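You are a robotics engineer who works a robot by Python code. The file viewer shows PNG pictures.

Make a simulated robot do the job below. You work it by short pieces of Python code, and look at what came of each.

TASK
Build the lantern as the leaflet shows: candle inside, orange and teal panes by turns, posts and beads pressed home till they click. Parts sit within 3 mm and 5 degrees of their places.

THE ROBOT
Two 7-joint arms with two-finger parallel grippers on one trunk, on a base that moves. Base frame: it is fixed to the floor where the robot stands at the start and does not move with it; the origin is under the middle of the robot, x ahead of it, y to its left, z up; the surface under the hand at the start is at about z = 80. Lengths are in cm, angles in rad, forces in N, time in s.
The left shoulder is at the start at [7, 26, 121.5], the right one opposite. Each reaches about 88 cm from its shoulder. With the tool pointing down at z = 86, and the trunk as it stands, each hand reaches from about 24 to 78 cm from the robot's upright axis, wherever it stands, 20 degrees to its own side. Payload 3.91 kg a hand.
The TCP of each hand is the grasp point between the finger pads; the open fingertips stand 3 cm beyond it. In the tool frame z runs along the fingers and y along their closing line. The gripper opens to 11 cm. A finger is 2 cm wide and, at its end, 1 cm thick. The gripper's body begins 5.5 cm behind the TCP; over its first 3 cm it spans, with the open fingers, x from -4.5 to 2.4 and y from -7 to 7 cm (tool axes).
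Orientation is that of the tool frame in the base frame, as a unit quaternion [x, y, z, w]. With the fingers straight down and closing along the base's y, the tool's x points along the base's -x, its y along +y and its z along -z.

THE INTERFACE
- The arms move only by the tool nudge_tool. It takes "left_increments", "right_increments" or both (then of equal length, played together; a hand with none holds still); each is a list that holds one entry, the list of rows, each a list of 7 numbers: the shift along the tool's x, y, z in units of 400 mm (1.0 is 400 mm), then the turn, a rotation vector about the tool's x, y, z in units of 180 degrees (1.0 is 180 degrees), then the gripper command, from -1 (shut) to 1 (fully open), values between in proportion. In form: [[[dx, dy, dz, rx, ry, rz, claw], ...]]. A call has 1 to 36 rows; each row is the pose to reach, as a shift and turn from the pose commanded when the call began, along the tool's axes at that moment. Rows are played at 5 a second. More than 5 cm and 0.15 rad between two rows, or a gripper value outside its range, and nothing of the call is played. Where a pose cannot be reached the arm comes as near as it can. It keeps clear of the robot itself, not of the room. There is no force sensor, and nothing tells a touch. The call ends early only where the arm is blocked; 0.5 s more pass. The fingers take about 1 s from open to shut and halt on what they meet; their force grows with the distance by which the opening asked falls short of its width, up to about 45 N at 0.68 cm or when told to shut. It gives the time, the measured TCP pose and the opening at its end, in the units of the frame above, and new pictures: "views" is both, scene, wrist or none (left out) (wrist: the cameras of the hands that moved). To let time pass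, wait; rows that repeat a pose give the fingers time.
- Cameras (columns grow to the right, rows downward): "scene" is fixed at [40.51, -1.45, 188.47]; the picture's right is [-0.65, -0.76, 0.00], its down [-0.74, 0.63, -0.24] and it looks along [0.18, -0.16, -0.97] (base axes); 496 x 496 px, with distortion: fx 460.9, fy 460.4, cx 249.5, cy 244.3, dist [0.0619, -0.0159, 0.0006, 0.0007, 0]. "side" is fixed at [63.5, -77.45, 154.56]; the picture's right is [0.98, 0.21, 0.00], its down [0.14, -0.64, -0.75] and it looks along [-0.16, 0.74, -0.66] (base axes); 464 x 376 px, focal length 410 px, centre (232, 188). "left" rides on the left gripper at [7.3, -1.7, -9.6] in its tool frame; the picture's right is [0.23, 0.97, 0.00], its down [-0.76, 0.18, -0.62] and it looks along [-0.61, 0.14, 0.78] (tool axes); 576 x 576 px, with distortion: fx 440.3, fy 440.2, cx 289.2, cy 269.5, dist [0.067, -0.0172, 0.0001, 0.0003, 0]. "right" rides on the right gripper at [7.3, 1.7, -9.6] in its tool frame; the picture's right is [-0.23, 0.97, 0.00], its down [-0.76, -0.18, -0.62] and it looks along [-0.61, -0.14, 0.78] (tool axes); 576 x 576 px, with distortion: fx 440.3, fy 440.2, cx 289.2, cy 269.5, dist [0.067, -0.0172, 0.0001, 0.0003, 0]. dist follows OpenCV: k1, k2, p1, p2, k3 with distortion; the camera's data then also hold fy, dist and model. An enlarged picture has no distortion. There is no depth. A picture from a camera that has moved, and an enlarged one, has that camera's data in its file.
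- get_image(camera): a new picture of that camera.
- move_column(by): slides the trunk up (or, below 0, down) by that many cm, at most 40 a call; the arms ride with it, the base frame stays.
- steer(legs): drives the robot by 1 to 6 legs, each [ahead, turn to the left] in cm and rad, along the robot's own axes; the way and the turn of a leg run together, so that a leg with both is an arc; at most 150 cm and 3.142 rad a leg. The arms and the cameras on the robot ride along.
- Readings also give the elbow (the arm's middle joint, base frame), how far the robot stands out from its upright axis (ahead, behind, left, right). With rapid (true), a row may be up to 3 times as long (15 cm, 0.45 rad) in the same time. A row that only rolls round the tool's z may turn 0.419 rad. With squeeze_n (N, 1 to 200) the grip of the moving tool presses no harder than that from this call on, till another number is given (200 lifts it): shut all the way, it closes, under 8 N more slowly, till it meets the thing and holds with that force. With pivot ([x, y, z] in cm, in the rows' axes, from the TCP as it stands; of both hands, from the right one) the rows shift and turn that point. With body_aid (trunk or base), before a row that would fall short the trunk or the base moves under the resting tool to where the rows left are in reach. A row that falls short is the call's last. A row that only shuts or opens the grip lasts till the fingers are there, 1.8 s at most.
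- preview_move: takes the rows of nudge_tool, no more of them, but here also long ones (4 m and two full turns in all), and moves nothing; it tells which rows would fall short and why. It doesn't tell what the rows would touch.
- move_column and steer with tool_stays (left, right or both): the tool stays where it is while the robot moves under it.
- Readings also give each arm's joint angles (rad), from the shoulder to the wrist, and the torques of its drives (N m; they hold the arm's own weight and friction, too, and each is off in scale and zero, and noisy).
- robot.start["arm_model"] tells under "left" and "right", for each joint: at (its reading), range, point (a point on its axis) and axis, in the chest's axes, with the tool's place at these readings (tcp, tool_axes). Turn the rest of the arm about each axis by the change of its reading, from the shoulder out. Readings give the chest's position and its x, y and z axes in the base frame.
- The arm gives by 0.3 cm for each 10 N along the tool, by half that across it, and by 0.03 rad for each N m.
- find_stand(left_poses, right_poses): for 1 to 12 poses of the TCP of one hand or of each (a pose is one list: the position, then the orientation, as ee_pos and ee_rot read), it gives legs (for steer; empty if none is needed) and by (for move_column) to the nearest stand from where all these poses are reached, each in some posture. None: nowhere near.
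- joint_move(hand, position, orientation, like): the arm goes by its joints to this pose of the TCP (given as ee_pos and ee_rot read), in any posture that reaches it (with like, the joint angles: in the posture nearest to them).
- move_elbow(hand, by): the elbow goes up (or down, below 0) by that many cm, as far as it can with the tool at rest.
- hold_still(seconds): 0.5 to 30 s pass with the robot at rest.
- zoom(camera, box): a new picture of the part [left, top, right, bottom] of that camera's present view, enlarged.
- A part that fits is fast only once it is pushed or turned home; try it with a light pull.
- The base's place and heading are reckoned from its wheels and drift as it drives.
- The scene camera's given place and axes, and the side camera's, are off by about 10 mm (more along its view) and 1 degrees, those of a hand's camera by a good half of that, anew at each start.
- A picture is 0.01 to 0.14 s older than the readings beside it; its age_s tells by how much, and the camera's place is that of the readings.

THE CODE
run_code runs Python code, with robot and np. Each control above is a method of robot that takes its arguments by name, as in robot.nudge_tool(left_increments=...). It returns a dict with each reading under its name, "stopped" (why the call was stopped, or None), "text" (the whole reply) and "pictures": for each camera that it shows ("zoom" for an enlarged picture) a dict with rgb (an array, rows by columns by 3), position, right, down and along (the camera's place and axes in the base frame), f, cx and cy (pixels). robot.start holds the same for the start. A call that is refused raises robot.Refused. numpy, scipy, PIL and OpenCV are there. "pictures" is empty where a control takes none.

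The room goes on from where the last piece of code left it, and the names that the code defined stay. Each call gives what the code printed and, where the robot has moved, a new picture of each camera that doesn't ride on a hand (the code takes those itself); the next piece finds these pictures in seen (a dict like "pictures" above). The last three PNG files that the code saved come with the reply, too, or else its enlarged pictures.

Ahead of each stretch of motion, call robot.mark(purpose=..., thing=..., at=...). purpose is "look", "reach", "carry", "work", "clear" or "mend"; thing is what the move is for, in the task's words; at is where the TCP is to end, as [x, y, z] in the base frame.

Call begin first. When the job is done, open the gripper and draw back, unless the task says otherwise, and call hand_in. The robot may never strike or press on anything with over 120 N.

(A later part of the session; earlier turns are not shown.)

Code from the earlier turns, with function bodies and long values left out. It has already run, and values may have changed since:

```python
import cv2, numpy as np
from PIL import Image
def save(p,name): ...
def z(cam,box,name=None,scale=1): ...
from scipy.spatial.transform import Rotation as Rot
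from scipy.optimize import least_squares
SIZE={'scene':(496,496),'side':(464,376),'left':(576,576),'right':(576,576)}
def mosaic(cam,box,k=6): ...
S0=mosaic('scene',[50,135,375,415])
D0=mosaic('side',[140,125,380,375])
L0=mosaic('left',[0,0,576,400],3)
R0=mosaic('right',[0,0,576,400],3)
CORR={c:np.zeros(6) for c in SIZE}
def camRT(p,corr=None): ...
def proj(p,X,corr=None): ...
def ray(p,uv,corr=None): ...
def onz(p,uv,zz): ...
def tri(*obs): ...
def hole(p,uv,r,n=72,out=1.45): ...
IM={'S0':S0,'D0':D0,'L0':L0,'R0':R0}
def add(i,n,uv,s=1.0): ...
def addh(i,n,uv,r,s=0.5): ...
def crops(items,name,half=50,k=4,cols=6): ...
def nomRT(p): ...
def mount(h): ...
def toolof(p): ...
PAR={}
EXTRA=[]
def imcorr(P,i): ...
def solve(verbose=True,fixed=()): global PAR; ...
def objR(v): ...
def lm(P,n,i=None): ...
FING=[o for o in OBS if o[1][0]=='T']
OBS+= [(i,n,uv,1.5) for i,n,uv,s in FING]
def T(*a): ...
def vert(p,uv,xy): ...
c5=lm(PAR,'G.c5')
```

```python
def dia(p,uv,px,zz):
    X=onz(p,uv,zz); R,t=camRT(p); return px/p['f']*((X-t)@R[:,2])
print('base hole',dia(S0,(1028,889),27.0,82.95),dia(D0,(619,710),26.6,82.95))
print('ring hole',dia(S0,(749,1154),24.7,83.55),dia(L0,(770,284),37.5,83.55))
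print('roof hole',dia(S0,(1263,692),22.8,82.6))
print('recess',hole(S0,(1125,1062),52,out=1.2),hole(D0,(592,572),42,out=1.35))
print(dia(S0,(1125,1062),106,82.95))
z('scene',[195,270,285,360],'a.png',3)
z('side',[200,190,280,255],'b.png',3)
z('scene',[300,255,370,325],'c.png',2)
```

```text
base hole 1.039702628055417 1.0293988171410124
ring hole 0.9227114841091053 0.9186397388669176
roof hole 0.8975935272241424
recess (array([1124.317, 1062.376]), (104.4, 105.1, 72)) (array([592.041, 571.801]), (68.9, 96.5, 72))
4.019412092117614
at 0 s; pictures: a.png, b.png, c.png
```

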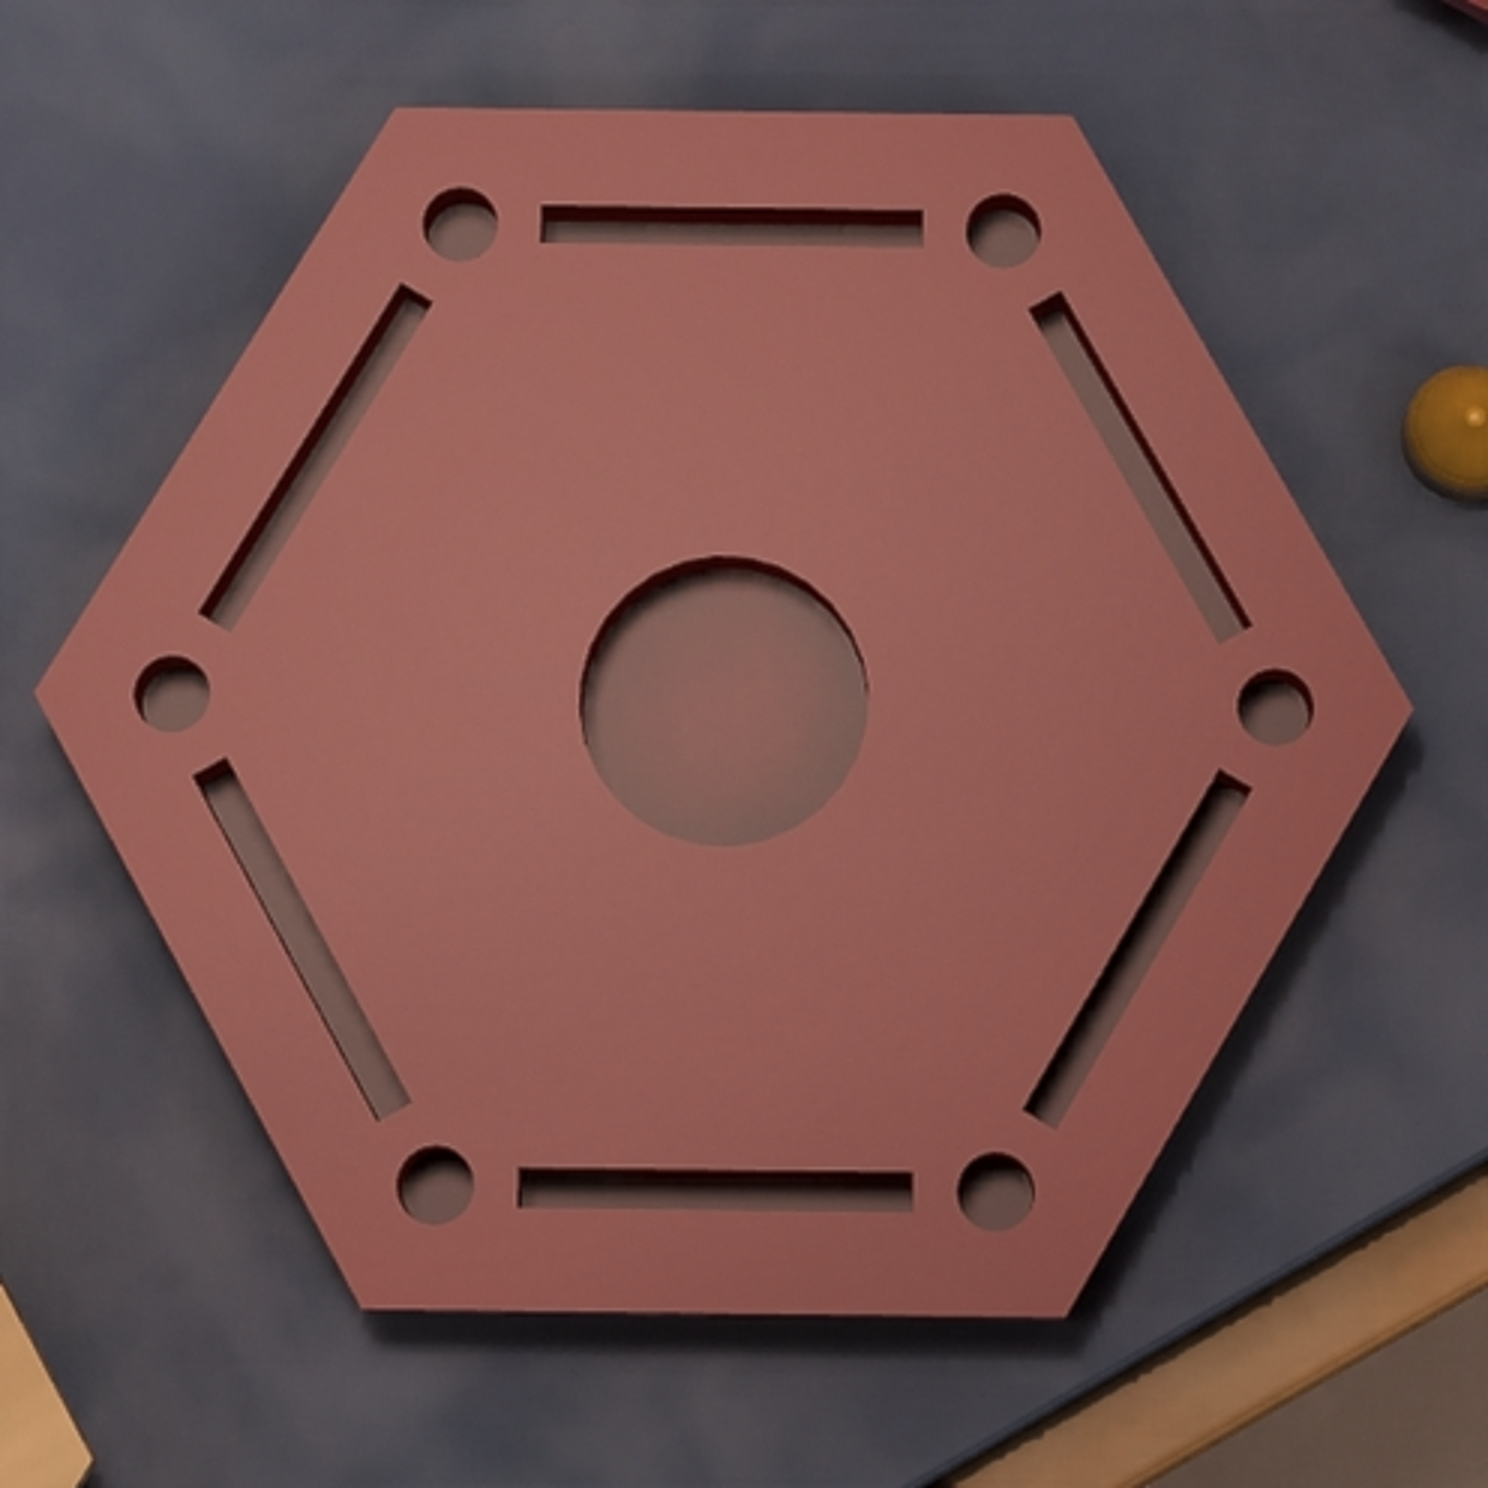

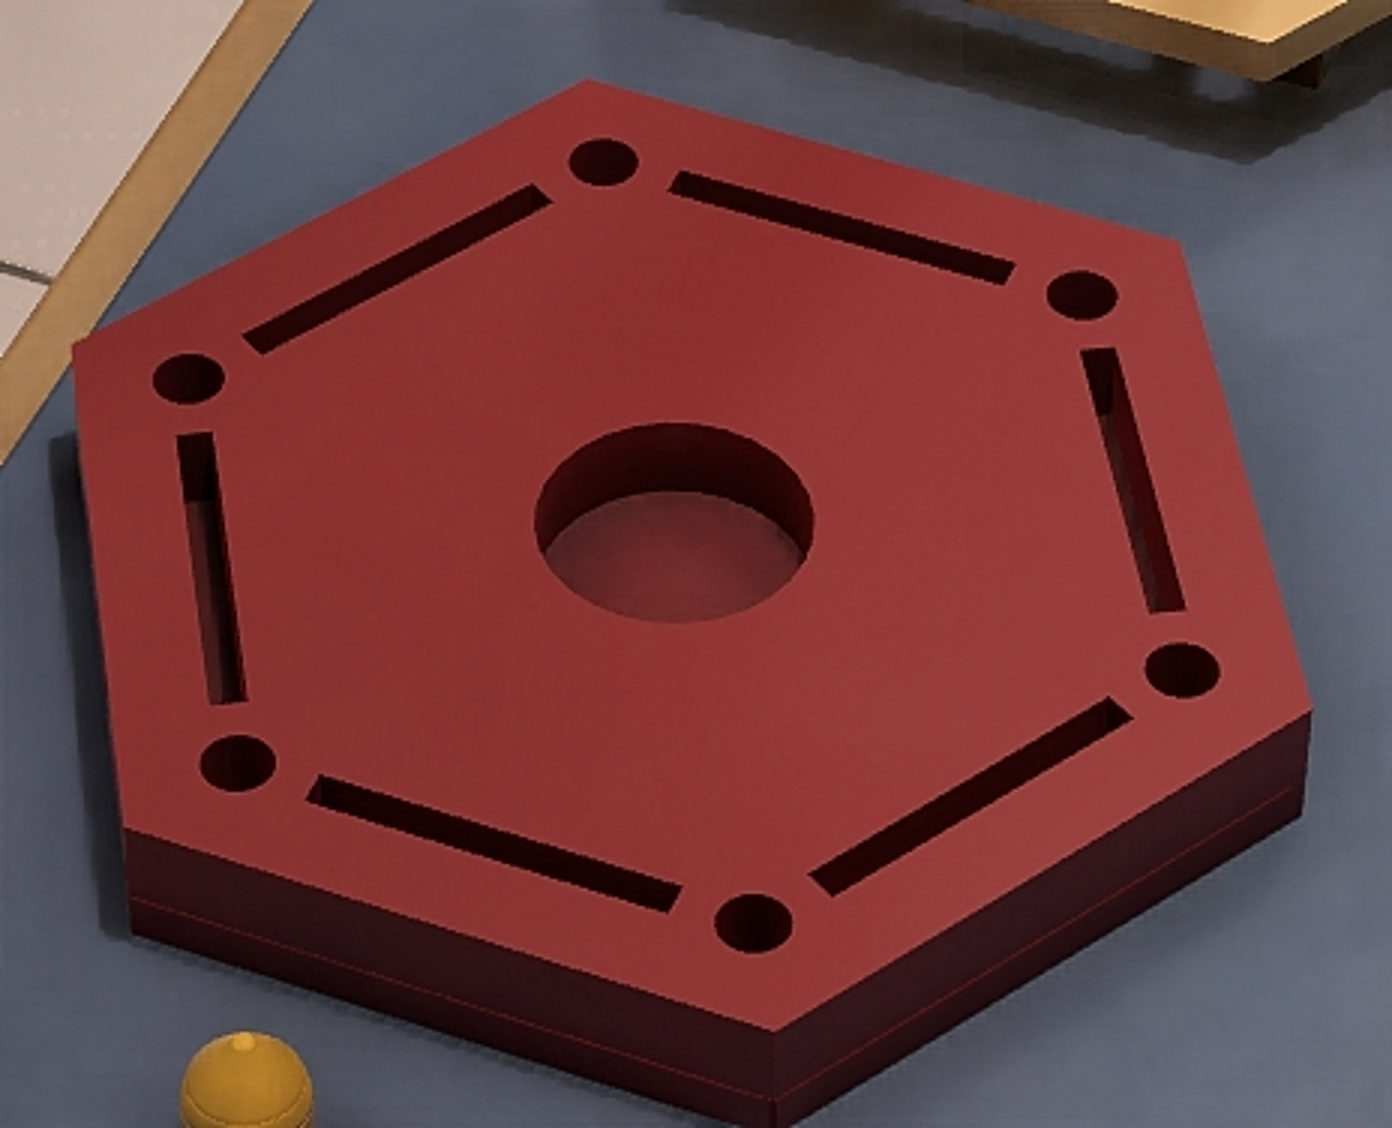

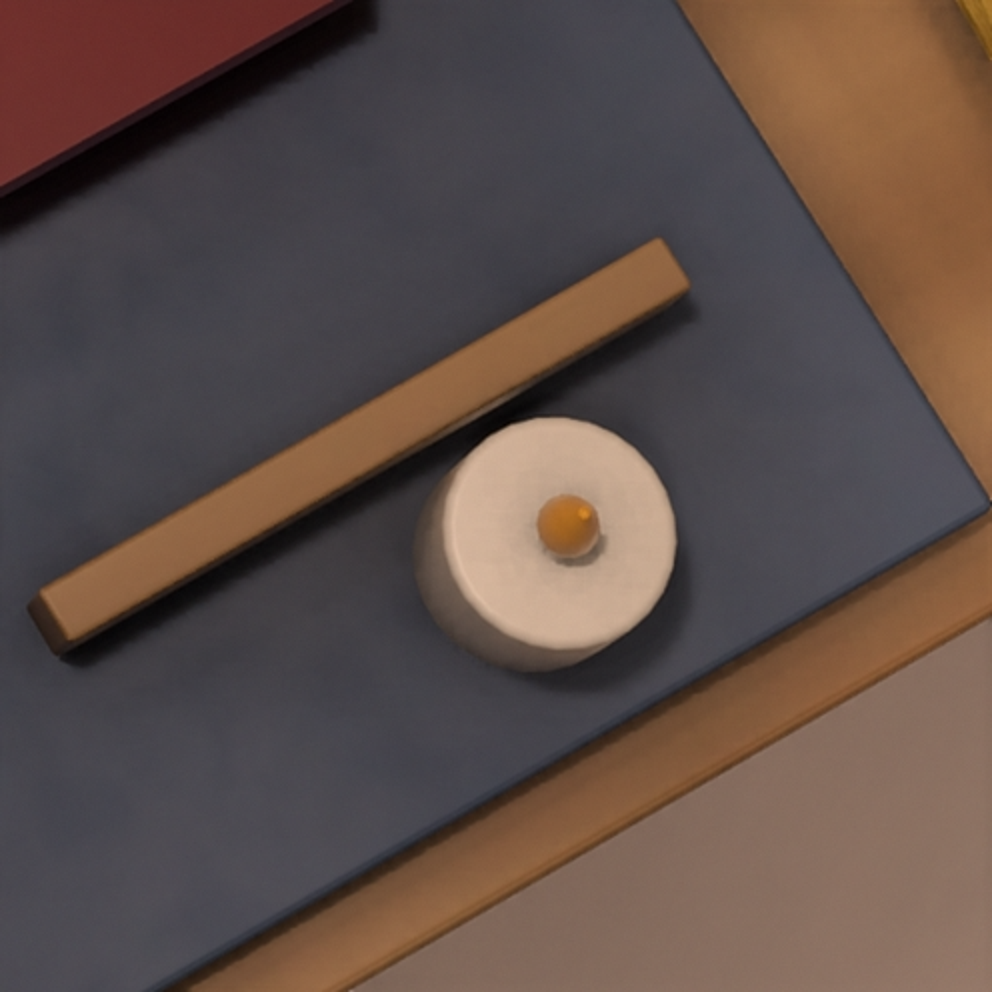

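```python
Sf=z('scene',[0,0,496,496]); Sf['cam']='scene'
Df=z('side',[0,0,464,376]); Df['cam']='side'
print(Sf['f'],Df['f'])
save(Sf,'a.png'); 
z('side',[0,130,220,376],'b.png',2)
z('side',[330,60,464,376],'c.png',2)
def Ry(yaw): return Rot.from_rotvec([0,0,yaw]).as_matrix()@np.diag([-1.,1,-1])
def Q(yaw): return Rot.from_matrix(Ry(yaw)).as_quat().tolist()
lp=[[74,-5.3,93]+Q(-.2),[77.9,14.3,93]+Q(-.2),[74,-5.3,100]+Q(-.2),[70.2,-1.7,84]+Q(-.2),[43,-6.3,95]+Q(-.2),[54,-14,95]+Q(-.2),[54,6,85]+Q(-.2)]
rp=[[39,-28,85]+Q(-.2),[50.6,-7.8,86]+Q(0),[70.6,-19.8,96]+Q(-.2),[66.7,-39.4,96]+Q(-.2),[75.3,-14.3,84]+Q(0),[50,-1,112]+Q(0),[44,-8,112]+Q(0)]
r=robot.find_stand(left_poses=lp,right_poses=rp); print(r['text'])
r=robot.find_stand(left_poses=lp); print(r['text'])
r=robot.find_stand(right_poses=rp); print(r['text'])
```

```text
467.9 409.9
legs: None
by: None
legs: [[7.5, 0.0], [0.0, -0.524]]
by: 0.0
legs: [[0.0, -0.464], [16.77, 0.0], [0.0, 0.726]]
by: 20.0
at 0 s; pictures: scene, side, a.png, b.png, c.png
```

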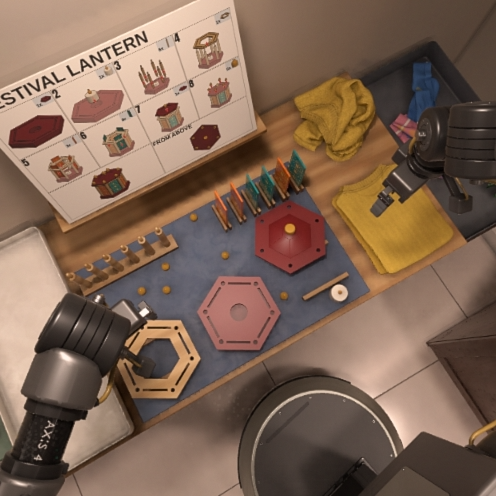

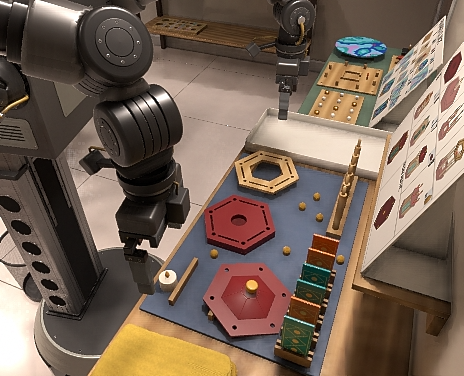

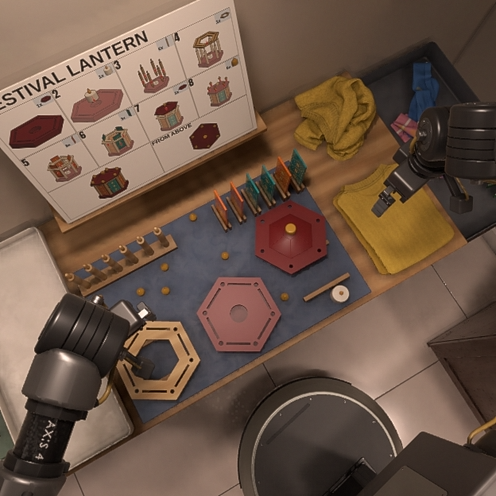

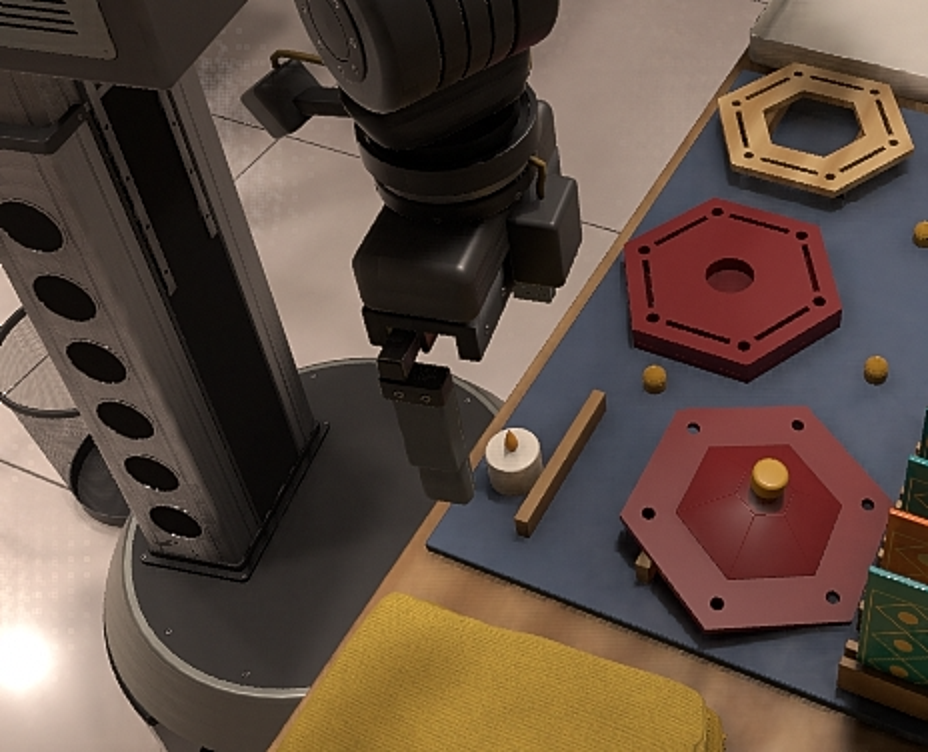

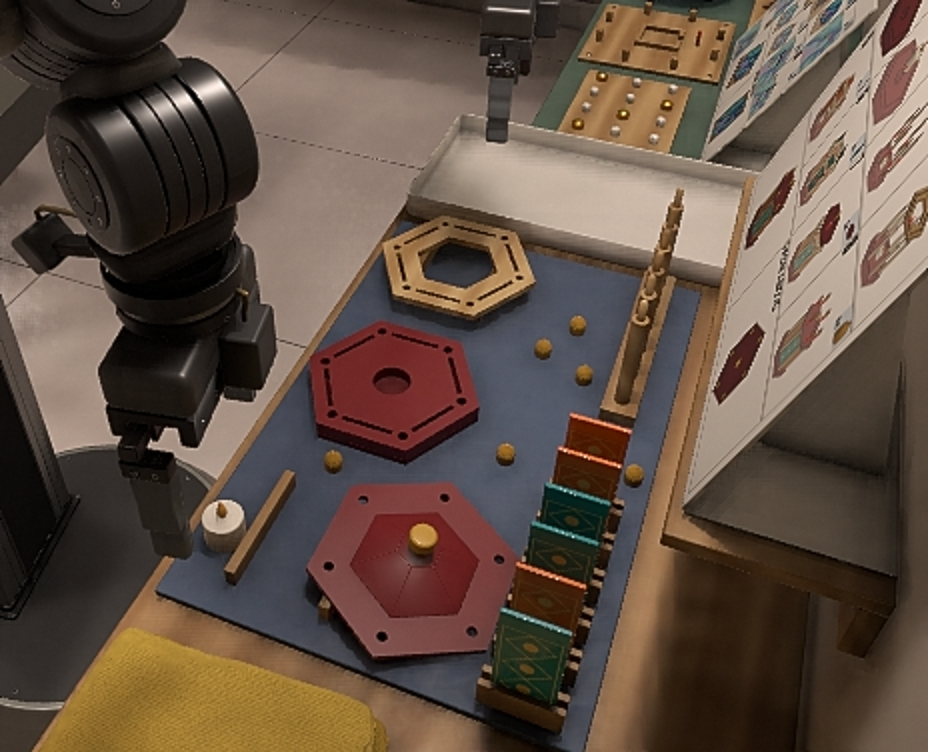

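```python
Sa=z('scene',[210,85,293,168],'a.png'); Sa['cam']='scene'
Da=z('side',[340,240,464,340],'b.png'); Da['cam']='side'
Db=z('side',[360,0,464,200],'c.png'); Db['cam']='side'
```

```text
at 0 s; pictures: a.png, b.png, c.png
```

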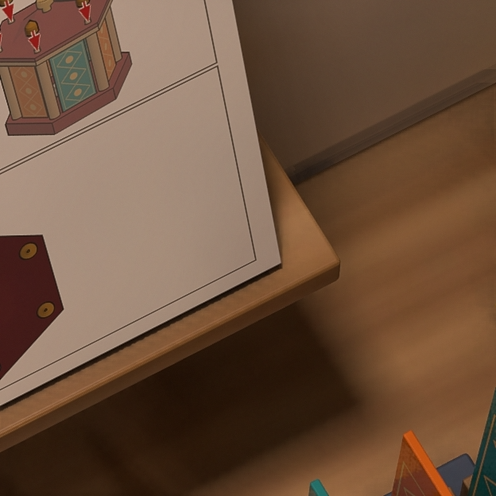

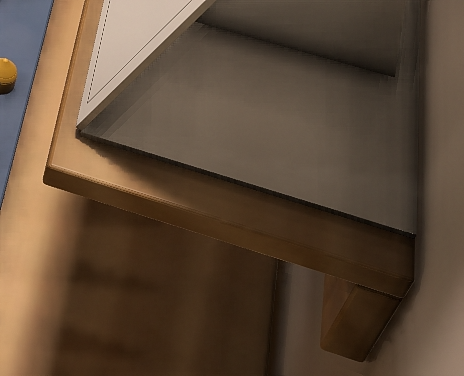

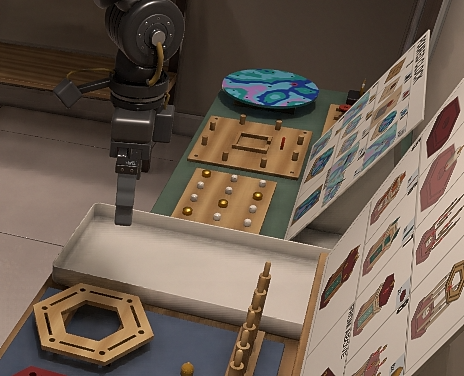

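```python
sh=T((Sa,(339,264)),(Da,(45,168))); print('shelf corner',sh)
lf=T((Sa,(281,264)),(Da,(77,126))); print('leaflet corner',lf)
zs=sh[0][2]
print('shelf left corner',onz(S0,(80,578),zs),'leaflet left',onz(S0,(119,532),lf[0][2]))
# leaflet right edge further up: epipolar match of the edge line
e=np.array([-0.195,-0.981,0]); n=np.array([0.981,-0.195,0])
for p,uv in((Sa,(233,0)),(Da,(215,0)),(Sf,(232,2))):
    t,d=ray(p,uv); s=((lf[0]-t)@e)/(d@e); X=t+s*d; print(X,(X-lf[0])@n,X[2]-lf[0][2])
for k in ['P0','P5','E0','N0a','N5a']: print(k,'gap to shelf front',(sh[0]-PAR[k])@n)
print('table edge',onz(S0,(650,1672),80.4),onz(S0,(1938,962),80.4))
```

```text
shelf corner (array([ 74.08, -35.75, 100.95]), [0.069, 0.069])
leaflet corner (array([ 75.2 , -33.92, 101.72]), [0.036, 0.036])
shelf left corner [ 83.252   9.068 100.95 ] leaflet left [ 83.342   7.11  101.72 ]
[ 78.625 -34.601 112.734] 3.4928717398378137 11.014143994844702
[ 78.474 -34.571 111.153] 3.3390920026406117 9.433282998337063
[ 84.147 -35.698 127.097] 9.12391627738461 25.37720680607751
P0 gap to shelf front 6.023421302448385
P5 gap to shelf front 6.0332566563613
E0 gap to shelf front 2.936520023884414
N0a gap to shelf front 3.9947690905646573
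N5a gap to shelf front 3.994332347779496
table edge [45.139 19.763 80.4  ] [ 33.037 -34.716  80.4  ]
at 0 s; pictures: none, as the robot has not moved
```

```python
TH=-0.196
nv=np.array([np.cos(TH),np.sin(TH),0]); ev=np.array([-np.sin(TH),np.cos(TH),0]); Zv=np.array([0,0,1.])
def RR(yaw,tilt=0.):
    # tilt>0: fingers point forward (away from the camera side)
    return Rot.from_rotvec([0,0,yaw]).as_matrix()@Rot.from_rotvec([0,-tilt,0]).as_matrix()@np.diag([-1.,1,-1])
CMD={h:[np.array(robot.start[h+'_ee_pos'],float),np.diag([-1.,1,-1]),1.0] for h in('left','right')}
def torows(h,poses,base=None):
    p0,R0_=(CMD[h][:2] if base is None else base); rows=[]
    for p,R,g in poses:
        rows.append([float(v) for v in np.r_[R0_.T@(np.array(p)-p0)/40,Rot.from_matrix(R0_.T@R).as_rotvec()/np.pi,g]])
    return rows
def prev(h,poses):
    r=robot.preview_move(**{h+'_increments':[torows(h,[(p,R,1.) for p,R in poses])]}); return r['text']
def virt(poses,d,hd,dz=0,side=0):
    Rz=Rot.from_rotvec([0,0,hd]).as_matrix(); o=np.array([d*np.cos(hd/2),d*np.sin(hd/2)+side,dz])
    return [(Rz.T@(np.array(p)-o),Rz.T@R) for p,R in poses]
Bc=PAR['B'][:3]
def Bh(j,zz): return np.r_[lm(PAR,f'B.h{j%6}')[:2],zz]
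def at(n,zz): return np.r_[PAR[n][:2],zz]
LP=[]
for j,k in[(0,4),(2,5),(5,2)]:
    LP+=[(at(f'P{j}',101),RR(TH)),(at(f'P{j}',94),RR(TH)),(at(f'P{j}',98),RR(TH)),(Bh(k,99),RR(TH)),(Bh(k,94),RR(TH)),(Bh(k,101),RR(TH))]
LP+=[(at('E3',90),RR(TH)),(at('E3',84),RR(TH)),(at('E3',101),RR(TH)),(Bh(3,101),RR(TH))]
print(prev('left',virt(LP,9,TH)))
RP=[([39,-28,92],RR(TH)),([39,-28,85],RR(TH)),([39,-28,92],RR(TH)),(Bc+[0,0,8],RR(TH)),(Bc+[0,0,3],RR(TH)),(Bc+[0,0,20],RR(TH)),([70.6,-19.8,102],RR(TH)),([70.6,-19.8,96],RR(TH)),([70.6,-19.8,112],RR(TH)),([50,-1,112],RR(TH)),([50,-1,98],RR(TH)),([44,-4,112],RR(TH+1.05)),([44,-4,98],RR(TH+1.05)),([44,-11,112],RR(TH-1.05)),([44,-11,98],RR(TH-1.05))]
print(prev('right',virt(RP,9,TH)))
```

```text
left hand would fall short: row 4, 5, 6, 7, 10, 11, 12, 13, 16, 17, 18, 19, 22 (row 4: joint 5, 7 at its end (1 is at the shoulder); short by 15.5 cm and 0.0 rad; another posture of the arm reaches the last pose; with body_aid the robot looks for a place from which the rows are in reach)
right hand would fall short: row 1, 2, 3, 4, 5, 6, 7, 8, 9, 10, 11, 12, 13, 14, 15 (row 1: joint 2, 7 at its end (1 is at the shoulder); short by 14.6 cm and 0.0 rad; another posture of the arm reaches the last pose; with body_aid the robot looks for a place from which the rows are in reach)
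at 0 s; pictures: scene, side
```

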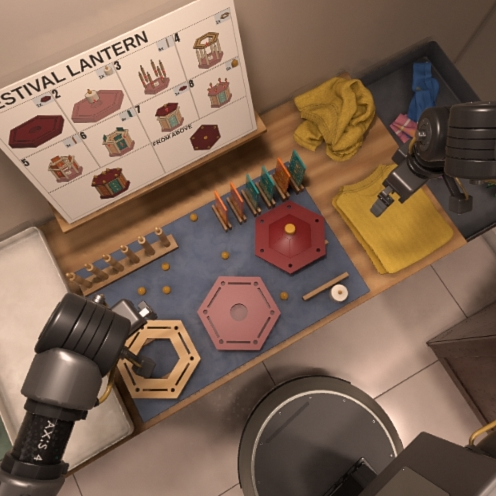

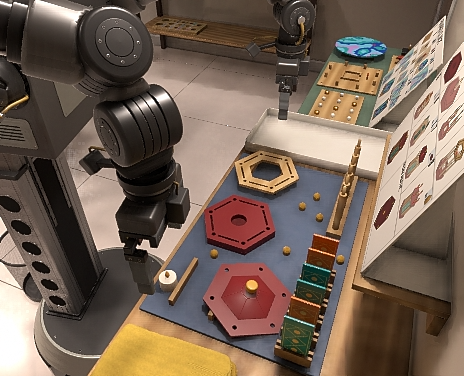

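```python
AM=robot.start['arm_model']
def rod(k,a):
    K=np.array([[0,-k[2],k[1]],[k[2],0,-k[0]],[-k[1],k[0],0]]); return np.eye(3)+np.sin(a)*K+(1-np.cos(a))*K@K
AMn={h:dict(at=np.array(AM[h]['at']),rng=np.array(AM[h]['range']),pt=np.array(AM[h]['point']),ax=np.array([np.array(a)/np.linalg.norm(a) for a in AM[h]['axis']]),tcp=np.array(AM[h]['tcp']),R=Rot.from_matrix(np.array(AM[h]['tool_axes']).T).as_matrix()) for h in AM}
def fk(h,q):
    m=AMn[h]; R=np.eye(3); t=np.zeros(3); P=[];A=[]
    for i in range(7):
        P.append(R@m['pt'][i]+t); A.append(R@m['ax'][i])
        Ri=rod(m['ax'][i],q[i]-m['at'][i]); t=t+R@(m['pt'][i]-Ri@m['pt'][i]); R=R@Ri
    return R@m['tcp']+t,R@m['R'],np.array(P),np.array(A)
def jac(p,P,A): return np.vstack([np.cross(A,p-P).T,A.T*30])
def ik(h,p,R,q0,it=60,lim=True,center=0.0):
    q=np.array(q0,float); lo,hi=AMn[h]['rng'].T
    for k in range(it):
        pp,RR_,P,A=fk(h,q); e=np.r_[p-pp,30*Rot.from_matrix(R@RR_.T).as_rotvec()]
        if np.linalg.norm(e)<0.01 and (center==0 or k>it//2): break
        J=jac(pp,P,A); Ji=J.T@np.linalg.inv(J@J.T+1.0*np.eye(6)); dq=Ji@e
        if center and k<it-10:
            g=np.exp(-(q-lo)/.2)-np.exp(-(hi-q)/.2); dq+=center*(np.eye(7)-np.linalg.pinv(J)@J)@g
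        dq*=min(1,0.3/np.abs(dq).max()); q=q+dq
        if lim: q=np.clip(q,lo,hi)
    return q,np.linalg.norm(e)
def margin(h,q,n=7):
    lo,hi=AMn[h]['rng'].T; m=np.minimum(q-lo,hi-q)[:n]; return m.min(),int(m.argmin())+1
for h in AM:
    p,R,P,A=fk(h,np.zeros(7)); print(h,p,'\n',R,'\n',P,'\n',A)
rng=np.random.default_rng(0)
def sols(h,p,R,n=30):
    lo,hi=AMn[h]['rng'].T; out=[]
    for k in range(n):
        q,e=ik(h,p,R,rng.uniform(lo,hi),it=80,center=.3)
        if e<.1 and not any(np.abs(q-o).max()<.35 for o in out): out.append(q)
    return out
for h,pt in(('left',[42,1.5,94]),('left',[64,8,94]),('right',[42,1.5,98]),('right',[35,-21,85]),('right',[64,-15,96])):
  for dz in(0,15):
    print(h,pt,dz)
    for q in sols(h,np.array(pt)-[0,0,121.5+dz],RR(0),14): print('   ',q,np.round(margin(h,q),2),fk(h,q)[2][3]+[0,0,121.5+dz])
```

```text
left [  6.99   26.025 -87.787] 
 [[-1. -0.  0.]
 [-0.  1. -0.]
 [-0. -0. -1.]] 
 [[  6.98   18.8     0.01 ]
 [  6.971  26.03    0.013]
 [  6.981  26.027 -11.344]
 [ 10.081  26.02  -37.825]
 [  6.99   26.016 -61.032]
 [  6.996  26.021 -68.787]
 [  6.99   26.022 -74.287]] 
 [[ 0. -1.  0.]
 [ 1.  0.  0.]
 [-0.  0.  1.]
 [ 0. -1.  0.]
 [ 1.  0.  0.]
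 [ 0. -1.  0.]
 [-0.  0.  1.]]
right [  7.009 -26.011 -87.784] 
 [[-1.  0.  0.]
 [ 0.  1. -0.]
 [-0. -0. -1.]] 
 [[  6.98  -18.76    0.01 ]
 [  6.98  -26.      0.01 ]
 [  6.986 -26.005 -11.341]
 [ 10.089 -26.005 -37.827]
 [  6.986 -26.014 -61.034]
 [  6.999 -26.018 -68.784]
 [  6.998 -26.012 -74.284]] 
 [[ 0. -1.  0.]
 [-1.  0. -0.]
 [ 0. -0. -1.]
 [-0. -1.  0.]
 [-1.  0. -0.]
 [-0. -1.  0.]
 [ 0. -0. -1.]]
left [42, 1.5, 94] 0
    [ 1.939 -0.053 -2.096  1.934 -0.942  0.165 -2.772] [0.23 7.  ] [ 42.657  21.37  133.615]
left [42, 1.5, 94] 15
left [64, 8, 94] 0
    [ 1.742 -0.052 -2.135  0.947 -1.187  0.467  2.613] [0.28 5.  ] [ 44.359  21.446 126.293]
left [64, 8, 94] 15
    [ 1.41  -0.164 -2.188  0.559 -1.093  0.392  2.441] [0.24 2.  ] [ 43.134  17.358 128.844]
    [ 0.811 -0.268 -0.331  0.799  0.729 -1.666 -0.309] [0.13 2.  ] [ 35.267  15.044 113.7  ]
    [ 0.755 -0.218 -0.257  0.93   0.154 -1.711  0.182] [0.18 2.  ] [ 34.348  17.069 111.775]
right [42, 1.5, 98] 0
right [42, 1.5, 98] 15
    [ 1.682 -0.17  -2.199  1.719 -0.916  0.02  -2.853] [0.15 7.  ] [ 43.827 -17.149 138.82 ]
right [35, -21, 85] 0
    [ 1.646  0.463 -2.172  2.334 -1.095 -0.328 -2.942] [0.06 7.  ] [ 42.002 -40.629 122.394]
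right [35, -21, 85] 15
    [-0.14  -0.122  0.05   1.978 -0.416 -1.854  0.334] [0.15 6.  ] [  4.822 -21.56   98.867]
    [-0.039  0.237 -0.546  1.968  0.659 -1.87  -0.072] [0.14 6.  ] [  8.189 -33.32   99.277]
    [ 1.069  0.555 -1.861  1.931 -1.179 -0.589  2.891] [0.11 7.  ] [ 36.128 -43.424 119.535]
    [-0.139  0.015 -0.161  1.984 -0.027 -1.845  0.187] [0.16 6.  ] [  4.783 -26.081  98.609]
right [64, -15, 96] 0
    [ 1.808  0.118 -2.148  1.113 -1.17   0.449  2.589] [0.3 5. ] [ 44.192 -27.885 128.796]
right [64, -15, 96] 15
    [ 1.478  0.067 -2.074  0.84  -1.118  0.258  2.428] [0.35 5.  ] [ 44.614 -25.819 131.515]
    [ 0.732 -0.143  0.009  1.067 -0.456 -1.828  0.532] [0.18 6.  ] [ 34.315 -20.625 110.718]
    [ 0.759 -0.116 -0.349  1.023  0.662 -1.829 -0.312] [0.18 6.  ] [ 34.883 -20.583 111.342]
at 0 s; pictures: none, as the robot has not moved
```

```python
def best(h,p,R):
    q0=np.array([1.8,0.1,-2.1,1.3,-1.1,0.3,2.0]); lo,hi=AMn[h]['rng'].T
    q,e=ik(h,p,R,q0,it=70,center=.3); return q,e
D=np.radians
tasks=[('left','P0',at('P0',94),0,0),('left','P0hi',at('P0',100),0,0),('left','P5',at('P5',94),0,0),('left','P5hi',at('P5',100),0,0),
('left','h0',Bh(0,94),-70,0),('left','h3',Bh(3,94),-90,0),('left','h4',Bh(4,94),-90,0),('left','h4hi',Bh(4,102),-90,0),('left','h3hi',Bh(3,103),-90,0),('left','h5hi',Bh(5,103),-90,0),('left','ring',np.array([54,6,85.]),-90,0),('left','E3',at('E3',84),-30,0),
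('right','cand',np.array([39,-28,85.]),45,0),('right','cen',Bc+[0,0,3],60,0),('right','N0',np.array([70.6,-19.8,96]),0,0),('right','N0hi',np.array([70.6,-19.8,111]),0,0),('right','N5',np.array([66.7,-39.4,96]),0,0),('right','N5hi',np.array([64,-39.4,105]),0,0),
('right','s2hi',np.array([45.7,-3.4,112]),120,0),('right','s3hi',np.array([44.4,-9.9,112]),60,0),('right','s1hi',np.array([51.9,-1.3,112]),180,0),('right','s1',np.array([51.9,-1.3,97]),180,0),('right','E0',at('E0',84),0,25),('right','E2',at('E2',84),60,0),('right','knob',np.array([57.2,-28.8,88]),60,0)]
for d,dz in[(7,0),(9,0),(7,8),(9,8),(9,14)]:
    print('stand',d,dz)
    s=''
    for h,n,p,yw,tl in tasks:
        (pp,R),=virt([(p,RR(TH+D(yw),D(tl)))],d,TH,dz)
        q,e=best(h,pp-[0,0,121.5],R); m=margin(h,q)
        s+=f"{n}:{m[0]:.2f}/j{m[1]}"+(f"!{e:.1f}" if e>.1 else '')+'  '
    print(s)
```

```text
stand 7 0
P0:0.26/j2  P0hi:0.26/j2  P5:0.30/j5  P5hi:0.27/j5  h0:0.36/j2  h3:0.34/j2  h4:0.21/j2  h4hi:0.24/j2  h3hi:0.37/j4  h5hi:0.23/j2  ring:0.41/j5  E3:0.37/j5  cand:0.24/j4  cen:0.30/j2  N0:0.22/j2  N0hi:0.04/j3  N5:0.30/j5  N5hi:0.26/j5  s2hi:0.29/j2  s3hi:0.44/j7  s1hi:0.18/j2  s1:0.15/j2  E0:0.24/j2  E2:0.41/j5  knob:0.40/j5  
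stand 9 0
P0:0.28/j5  P0hi:0.27/j5  P5:0.31/j5  P5hi:0.28/j5  h0:0.37/j2  h3:0.31/j2  h4:0.20/j2  h4hi:0.23/j2  h3hi:0.32/j4  h5hi:0.23/j2  ring:0.41/j5  E3:0.38/j5  cand:0.17/j4  cen:0.30/j2  N0:0.27/j5  N0hi:0.22/j3  N5:0.31/j5  N5hi:0.27/j5  s2hi:0.29/j2  s3hi:0.37/j7  s1hi:0.20/j2  s1:0.15/j2  E0:0.30/j2  E2:0.41/j5  knob:0.41/j5  
stand 7 8
P0:0.21/j2  P0hi:0.25/j2  P5:0.34/j5  P5hi:0.31/j5  h0:0.35/j2  h3:0.32/j2  h4:0.20/j2  h4hi:0.21/j2  h3hi:0.34/j2  h5hi:0.22/j2  ring:0.43/j5  E3:0.38/j2  cand:0.39/j5  cen:0.29/j2  N0:0.18/j2  N0hi:0.21/j2  N5:0.33/j5  N5hi:0.30/j5  s2hi:0.25/j2  s3hi:0.40/j7  s1hi:0.17/j2  s1:0.14/j2  E0:0.05/j2  E2:0.41/j5  knob:0.42/j5  
stand 9 8
P0:0.30/j2  P0hi:0.29/j5  P5:0.35/j5  P5hi:0.32/j5  h0:0.36/j2  h3:0.30/j2  h4:0.18/j2  h4hi:0.20/j2  h3hi:0.32/j2  h5hi:0.22/j2  ring:0.42/j5  E3:0.40/j5  cand:0.36/j4  cen:0.30/j2  N0:0.28/j2  N0hi:0.26/j5  N5:0.34/j5  N5hi:0.31/j5  s2hi:0.24/j2  s3hi:0.33/j7  s1hi:0.18/j2  s1:0.14/j2  E0:0.24/j2  E2:0.40/j5  knob:0.42/j5  
stand 9 14
P0:0.23/j2  P0hi:0.30/j2  P5:0.38/j5  P5hi:0.35/j5  h0:0.35/j2  h3:0.31/j2  h4:0.19/j2  h4hi:0.19/j2  h3hi:0.30/j2  h5hi:0.21/j2  ring:0.45/j5  E3:0.35/j2  cand:0.42/j5  cen:0.30/j2  N0:0.23/j2  N0hi:0.27/j5  N5:0.37/j5  N5hi:0.33/j5  s2hi:0.21/j2  s3hi:0.34/j7  s1hi:0.16/j2  s1:0.13/j2  E0:0.00/j2!4.6  E2:0.42/j5  knob:0.45/j5
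at 0 s; pictures: none, as the robot has not moved
```

```python
Dh=z('side',[235,0,355,125]); Dh['cam']='side'
im=cv2.resize(np.asarray(Dh['rgb']).astype(np.uint8),None,fx=3,fy=3,interpolation=cv2.INTER_CUBIC)
im=(255*(im/255.)**0.6).astype(np.uint8)
Rt,tt=toolof(L0)
for zz in range(3,-28,-3):
    for xx in range(-8,11,1):
        u=proj(Dh,tt+Rt@np.array([xx,0,zz]))*3+1
        cv2.circle(im,(int(u[0]),int(u[1])),3 if xx%4==0 else 1,(255,0,0) if xx==0 else (0,255,0),-1)
    cv2.putText(im,str(zz),(int(u[0])-40,int(u[1])),0,.6,(255,255,0),2)
Image.fromarray(im).save('a.png')
qa=np.array(robot.start['right_joint angles'])
(pp,R),=virt([([39,-28,104],RR(TH+D(60)))],9,TH)
qb,e=best('right',pp-[0,0,121.5],R); print(qb,e)
for s in np.linspace(0,1,11):
    p,R,P,A=fk('right',qa+(qb-qa)*s); print(round(s,1),p+[9,0,121.5],R[:,2],P[3]+[9,0,121.5])
```

```text
[ 2.272  0.486 -2.124  2.513 -0.974  0.214  2.454] 0.539775689302695
0.0 [ 54.815 -42.506 112.449] [-0.    -0.001 -1.   ] [ 31.913 -49.166 147.022]
0.1 [ 50.112 -49.105 112.478] [ 0.095  0.095 -0.991] [ 23.532 -55.048 144.759]
0.2 [ 46.407 -50.959 109.222] [ 0.171  0.24  -0.956] [ 17.536 -59.591 139.133]
0.3 [ 45.114 -48.243 104.853] [ 0.213  0.41  -0.887] [ 15.2   -62.563 131.7  ]
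0.4 [ 45.836 -41.978 101.576] [ 0.202  0.57  -0.796] [ 16.901 -63.841 124.433]
0.5 [ 47.031 -33.814 100.444] [ 0.127  0.686 -0.717] [ 22.034 -63.41  119.23 ]
0.6 [ 47.229 -25.677 101.03 ] [ 0.007  0.726 -0.688] [ 29.188 -61.361 117.455]
0.7 [ 46.034 -19.361 102.072] [-0.11   0.672 -0.732] [ 36.517 -57.876 119.641]
0.8 [ 44.301 -16.173 102.597] [-0.169  0.522 -0.836] [ 42.183 -53.194 125.411]
0.9 [ 43.418 -16.675 102.802] [-0.129  0.29  -0.948] [ 44.764 -47.59  133.621]
1.0 [ 44.136 -20.599 104.087] [ 0.005  0.004 -1.   ] [ 43.527 -41.343 142.655]
at 0 s; pictures: a.png
```

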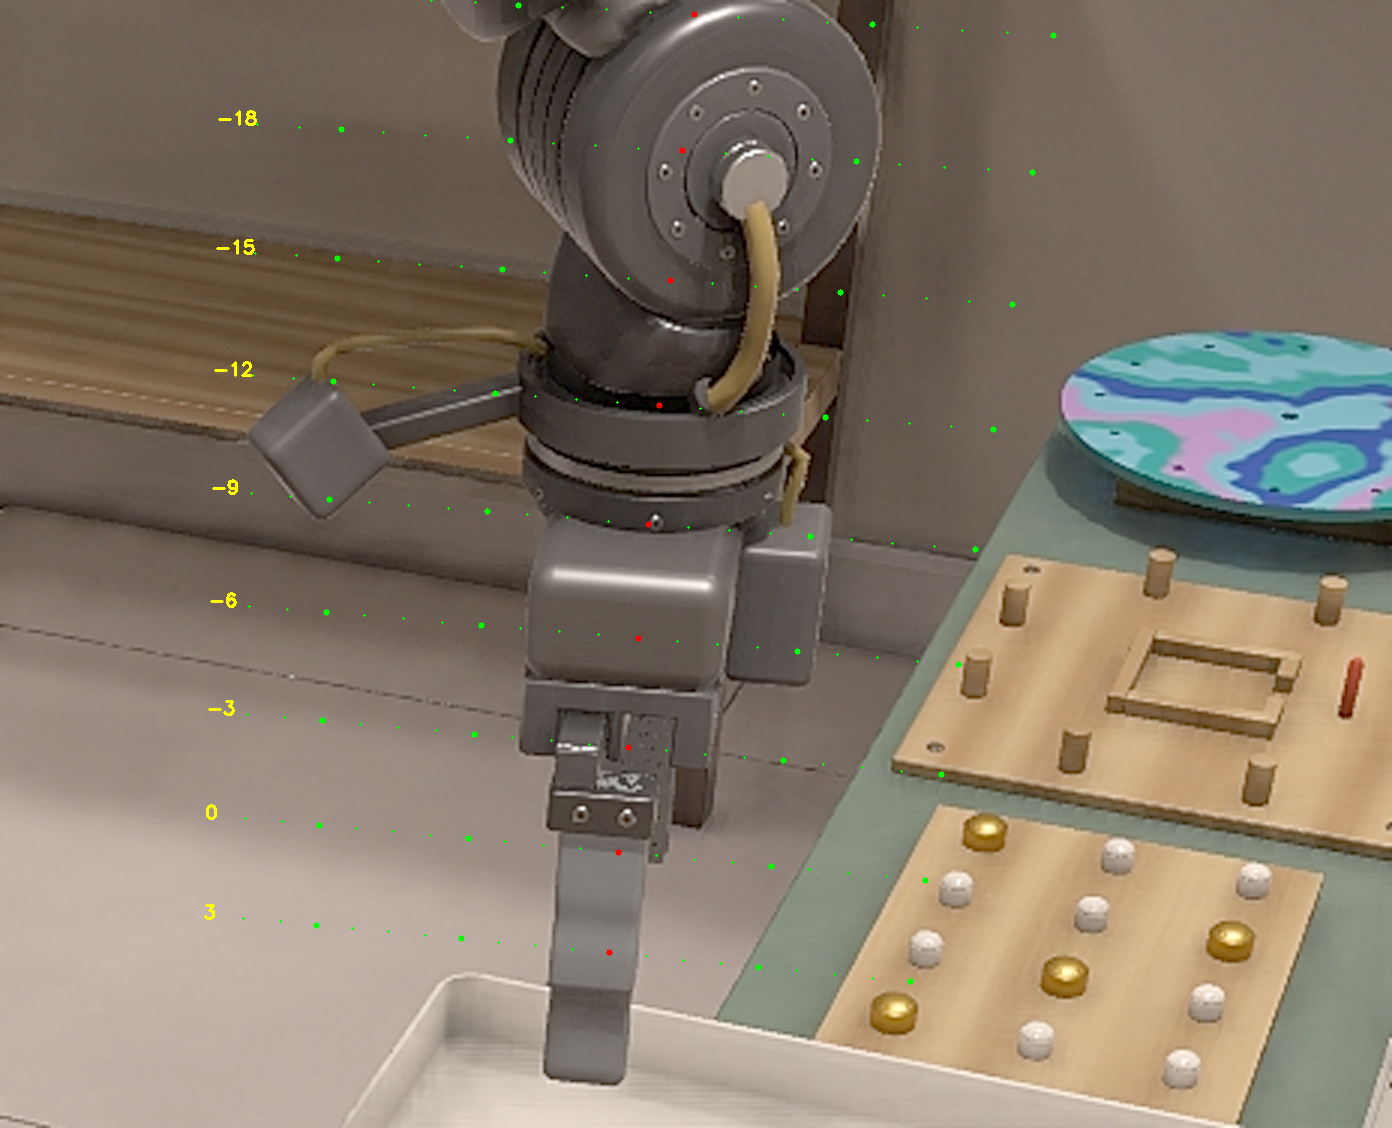

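```python
from scipy.spatial.transform import Slerp
LAST=dict(robot.start)
def G(gap): return float(np.clip(gap/5.5-1,-1,1))
def upd(r):
    for k,v in r.items():
        if k not in('pictures',): LAST[k]=v
    if r.get('stopped'): print('STOPPED:',r['stopped'])
    return r
def meas(h): return np.array(LAST[h+'_ee_pos']),Rot.from_quat(LAST[h+'_ee_rot']).as_matrix()
def rep(h):
    p,R=meas(h); q=np.array(LAST[h+'_joint angles'])
    print(f"t={LAST['t']} {h} pos",p,'err',p-CMD[h][0],'rot',Rot.from_matrix(R@CMD[h][1].T).as_rotvec(),'gap',LAST[h+'_finger_gap'],'q',q,'m %.2f j%d'%margin(h,q))
def plan(h,wps,v=3.6,w=0.13,blend=3.0,acc=2.0,vend=None):
    """wps: (pos,R or None,grip or None); rounded corners, eased ends"""
    P=[CMD[h][0]];Rs=[CMD[h][1]];Gs=[CMD[h][2]]
    for p,R,g in wps:
        P.append(P[-1] if p is None else np.array(p,float)); Rs.append(Rs[-1] if R is None else R); Gs.append(Gs[-1] if g is None else g)
    P=np.array(P); rv=[Rot.from_matrix(b@a.T).as_rotvec() for a,b in zip(Rs[:-1],Rs[1:])]
    L=np.array([max(np.linalg.norm(P[i+1]-P[i]),np.linalg.norm(rv[i])*v/w,1e-3) for i in range(len(rv))]); S=np.r_[0,np.cumsum(L)]
    sl=Slerp(S,Rot.from_matrix(np.array(Rs)))
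    def pos(s):
        for i in range(1,len(P)-1):
            b=min(blend,L[i-1]*.5,L[i]*.5)
            if b>1e-3 and abs(s-S[i])<b:
                u=(s-S[i]+b)/(2*b); A=P[i]+(P[i-1]-P[i])*b/L[i-1]; C=P[i]+(P[i+1]-P[i])*b/L[i]
                return (1-u)**2*A+2*u*(1-u)*P[i]+u*u*C
        return np.array([np.interp(s,S,P[:,k]) for k in range(3)])
    ss=np.linspace(0,S[-1],2001); mid=(ss[1:]+ss[:-1])/2
    vv=np.minimum(v,np.minimum(np.sqrt(2*acc*mid),np.sqrt(2*(vend or acc*.6)*(S[-1]-mid))))
    tt=np.r_[0,np.cumsum(np.diff(ss)/vv)]; n=max(1,int(np.ceil(tt[-1])))
    out=[]
    for k in range(1,n+1):
        s=min(np.interp(tt[-1]*k/n,tt,ss),S[-1]); out.append((pos(s),sl(s).as_matrix(),float(np.interp(s,S,Gs))))
    return out
def play(seq,check=True,**kw):
    n=max(len(s) for s in seq.values()); assert n<=36,n
    seq={h:s+[s[-1]]*(n-len(s)) for h,s in seq.items()}
    a={h+'_increments':[torows(h,s)] for h,s in seq.items()}
    if check:
        t=robot.preview_move(**a)['text']
        if 'fall short' in t and 'no row' not in t: print(t); raise RuntimeError('preview')
    r=upd(robot.nudge_tool(**a,**kw))
    for h,s in seq.items():
        CMD[h]=[np.array(s[-1][0]),s[-1][1],s[-1][2]]; rep(h)
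    return r
def go(h,wps,sq=None,check=True,**kw):
    return play({h:plan(h,wps,**kw)},check=check,**({} if sq is None else {'squeeze_n':sq}))
def grip(h,g,sq=None): return play({h:[(CMD[h][0],CMD[h][1],g)]},check=False,**({} if sq is None else {'squeeze_n':sq}))
def mark(p,t,a): robot.mark(purpose=p,thing=t,at=[round(float(x),2) for x in a])
print(prev('left',[(CMD['left'][0]+[0,0,-1],CMD['left'][1])]))
c,inf=hole(S0,(1727,944),49,out=1.25); print(c,inf,onz(S0,c,83.82),dia(S0,c,inf[0],83.82))
for yw in(20,30,180):
  for zz in(99,85.6):
    q,e=best('right',np.array([39,-28,zz-121.5]),RR(TH+D(yw))); print(yw,zz,q,e,margin('right',q))
q,e=ik('right',np.array([39,-28,99-121.5]),RR(TH+np.pi),[1.8,0.5,-2.1,2,-1.1,0,0],it=70,center=.3); qb=q; print(q,e)
for s in np.linspace(0,1,11):
    p,R,P,A=fk('right',qa+(qb-qa)*s); print(round(s,1),p+[0,0,121.5],R[:,2],R[:,0],P[3]+[0,0,121.5])
```

```text
every row is in reach
[1725.458  944.129] (95.7, 101.9, 49) [ 39.047 -27.989  83.82 ] 3.6433386768070246
20 99 [ 2.117  0.708 -2.204  2.379 -1.105  0.105  2.982] 8.840015968641137e-08 (np.float64(0.019724628827352042), 7)
20 85.6 [ 1.664  0.716 -2.133  2.223 -1.12  -0.237  2.85 ] 1.4725406100771367e-11 (np.float64(0.15194577728678516), 7)
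30 99 [ 2.109  0.712 -2.19   2.379 -1.117  0.106  2.808] 6.279379467812958e-08 (np.float64(0.1343409751012632), 4)
30 85.6 [ 1.67   0.712 -2.144  2.223 -1.111 -0.236  2.676] 4.952864100372106e-10 (np.float64(0.29058783680202227), 4)
180 99 [ 2.103  0.715 -2.181  2.379 -1.124  0.106  0.19 ] 5.79336220517198e-08 (np.float64(0.1346143475228554), 4)
180 85.6 [ 1.676  0.709 -2.153  2.222 -1.104 -0.236  0.058] 1.0245702456529418e-06 (np.float64(0.2907974880119597), 4)
[ 2.103  0.715 -2.18   2.379 -1.124  0.106  0.19 ] 9.16221564920876e-09
0.0 [ 45.815 -42.506 112.449] [-0.    -0.001 -1.   ] [-1.     0.001  0.   ] [ 22.913 -49.166 147.022]
0.1 [ 41.145 -49.973 112.481] [ 0.081  0.054 -0.995] [-0.996 -0.021 -0.082] [ 15.056 -54.497 145.26 ]
0.2 [ 36.851 -53.255 109.234] [ 0.139  0.157 -0.978] [-0.983 -0.098 -0.155] [  9.046 -58.775 140.559]
0.3 [ 34.531 -52.347 104.291] [ 0.171  0.291 -0.941] [-0.94  -0.237 -0.244] [  5.955 -61.82  134.049]
0.4 [ 34.391 -47.992  99.596] [ 0.168  0.428 -0.888] [-0.83  -0.425 -0.362] [  6.238 -63.526 127.215]
0.5 [ 35.529 -41.517  96.48 ] [ 0.122  0.537 -0.835] [-0.611 -0.622 -0.49 ] [  9.65  -63.871 121.582]
0.6 [ 36.736 -34.559  95.201] [ 0.04   0.588 -0.808] [-0.274 -0.771 -0.575] [ 15.316 -62.907 118.392]
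0.7 [ 37.314 -28.738  95.187] [-0.049  0.561 -0.827] [ 0.142 -0.815 -0.561] [ 21.935 -60.753 118.367]
0.8 [ 37.426 -25.343  95.74 ] [-0.104  0.446 -0.889] [ 0.546 -0.722 -0.426] [ 28.06  -57.575 121.601]
0.9 [ 37.802 -25.089  96.761] [-0.09   0.252 -0.963] [ 0.842 -0.497 -0.209] [ 32.376 -53.559 127.583]
1.0 [ 39. -28.  99.] [ 0. -0. -1.] [ 0.981 -0.195  0.   ] [ 33.923 -48.896 135.337]
at 0 s; pictures: scene, side
```

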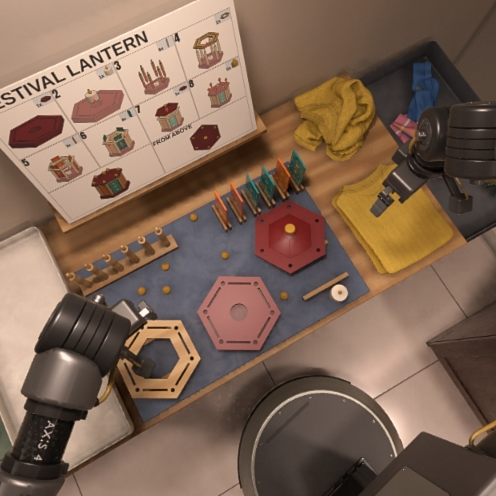

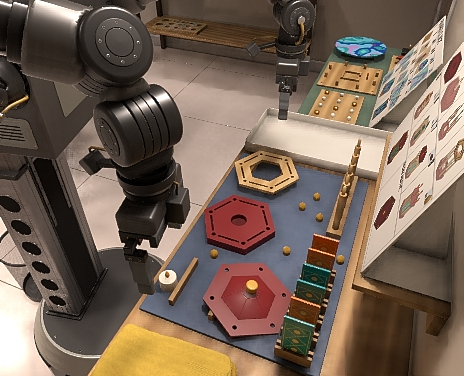

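```python
def jmove(h,p,R,like):
    r=upd(robot.joint_move(hand=h,position=[float(x) for x in p],orientation=Rot.from_matrix(R).as_quat().tolist(),like=[float(x) for x in like]))
    CMD[h]=[np.array(p,float),R,CMD[h][2]]; rep(h); return r
def snap(h,name,box=(0,0,576,400),k=3,file=None):
    p=mosaic(h,list(box),k)
    if h in('left','right'): p['gap']=LAST[h+'_finger_gap']
    IM[name]=p
    if file: save(p,file)
    return p
mark('reach','candle',[39.04,-28,85.6])
r=jmove('right',[39.04,-28,99],RR(TH+np.pi),qb); print(r['text'])
R1=snap('right','R1',file='a.png')
print(toolof(R1))
```

```text
t=5.4 right pos [ 39.12 -27.99  98.96] err [ 0.08  0.01 -0.04] rot [0.002 0.004 0.002] gap 11.03 q [ 2.07   0.737 -2.119  2.379 -1.171  0.115  0.187] m 0.13 j4
t: 5.4
left_ee_pos: [58.34, 11.48, 107.74]
left_ee_rot: [0.0, 1.0, 0.0, 0.001]
left_finger_gap: 11.02
left_joint angles: [1.957, 0.175, -1.847, 1.344, -1.461, 0.415, 2.71]
left_joint torques: [26.64, 1.87, 8.34, -1.67, 0.16, 0.11, 0.14]
left_elbow: [42.03, 29.39, 134.65]
right_ee_pos: [39.12, -27.99, 98.96]
right_ee_rot: [0.995, -0.097, -0.002, -0.001]
right_finger_gap: 11.03
right_joint angles: [2.07, 0.737, -2.119, 2.379, -1.171, 0.115, 0.187]
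right_joint torques: [14.57, -2.99, 6.39, -0.81, 0.0, 0.02, 0.06]
right_elbow: [33.7, -49.9, 134.23]
trunk travel left (down, up): [-72.5, 21.5]
robot x, y, heading: [0.04, 0.12, 0.006]
stands out: [63.4, 28.4, 37.1, 57.4]
chest position: [-0.01, -0.13, 121.42]
chest axes: [[1.0, 0.0, -0.0001], [0.0, 1.0, 0.0003], [0.0001, -0.0003, 1.0]]
(array([[ 0.981, -0.195, -0.003],
       [-0.195, -0.981,  0.003],
       [-0.003, -0.003, -1.   ]]), array([ 39.183, -27.871,  99.079]))
at 5 s; pictures: scene, side, a.png
```

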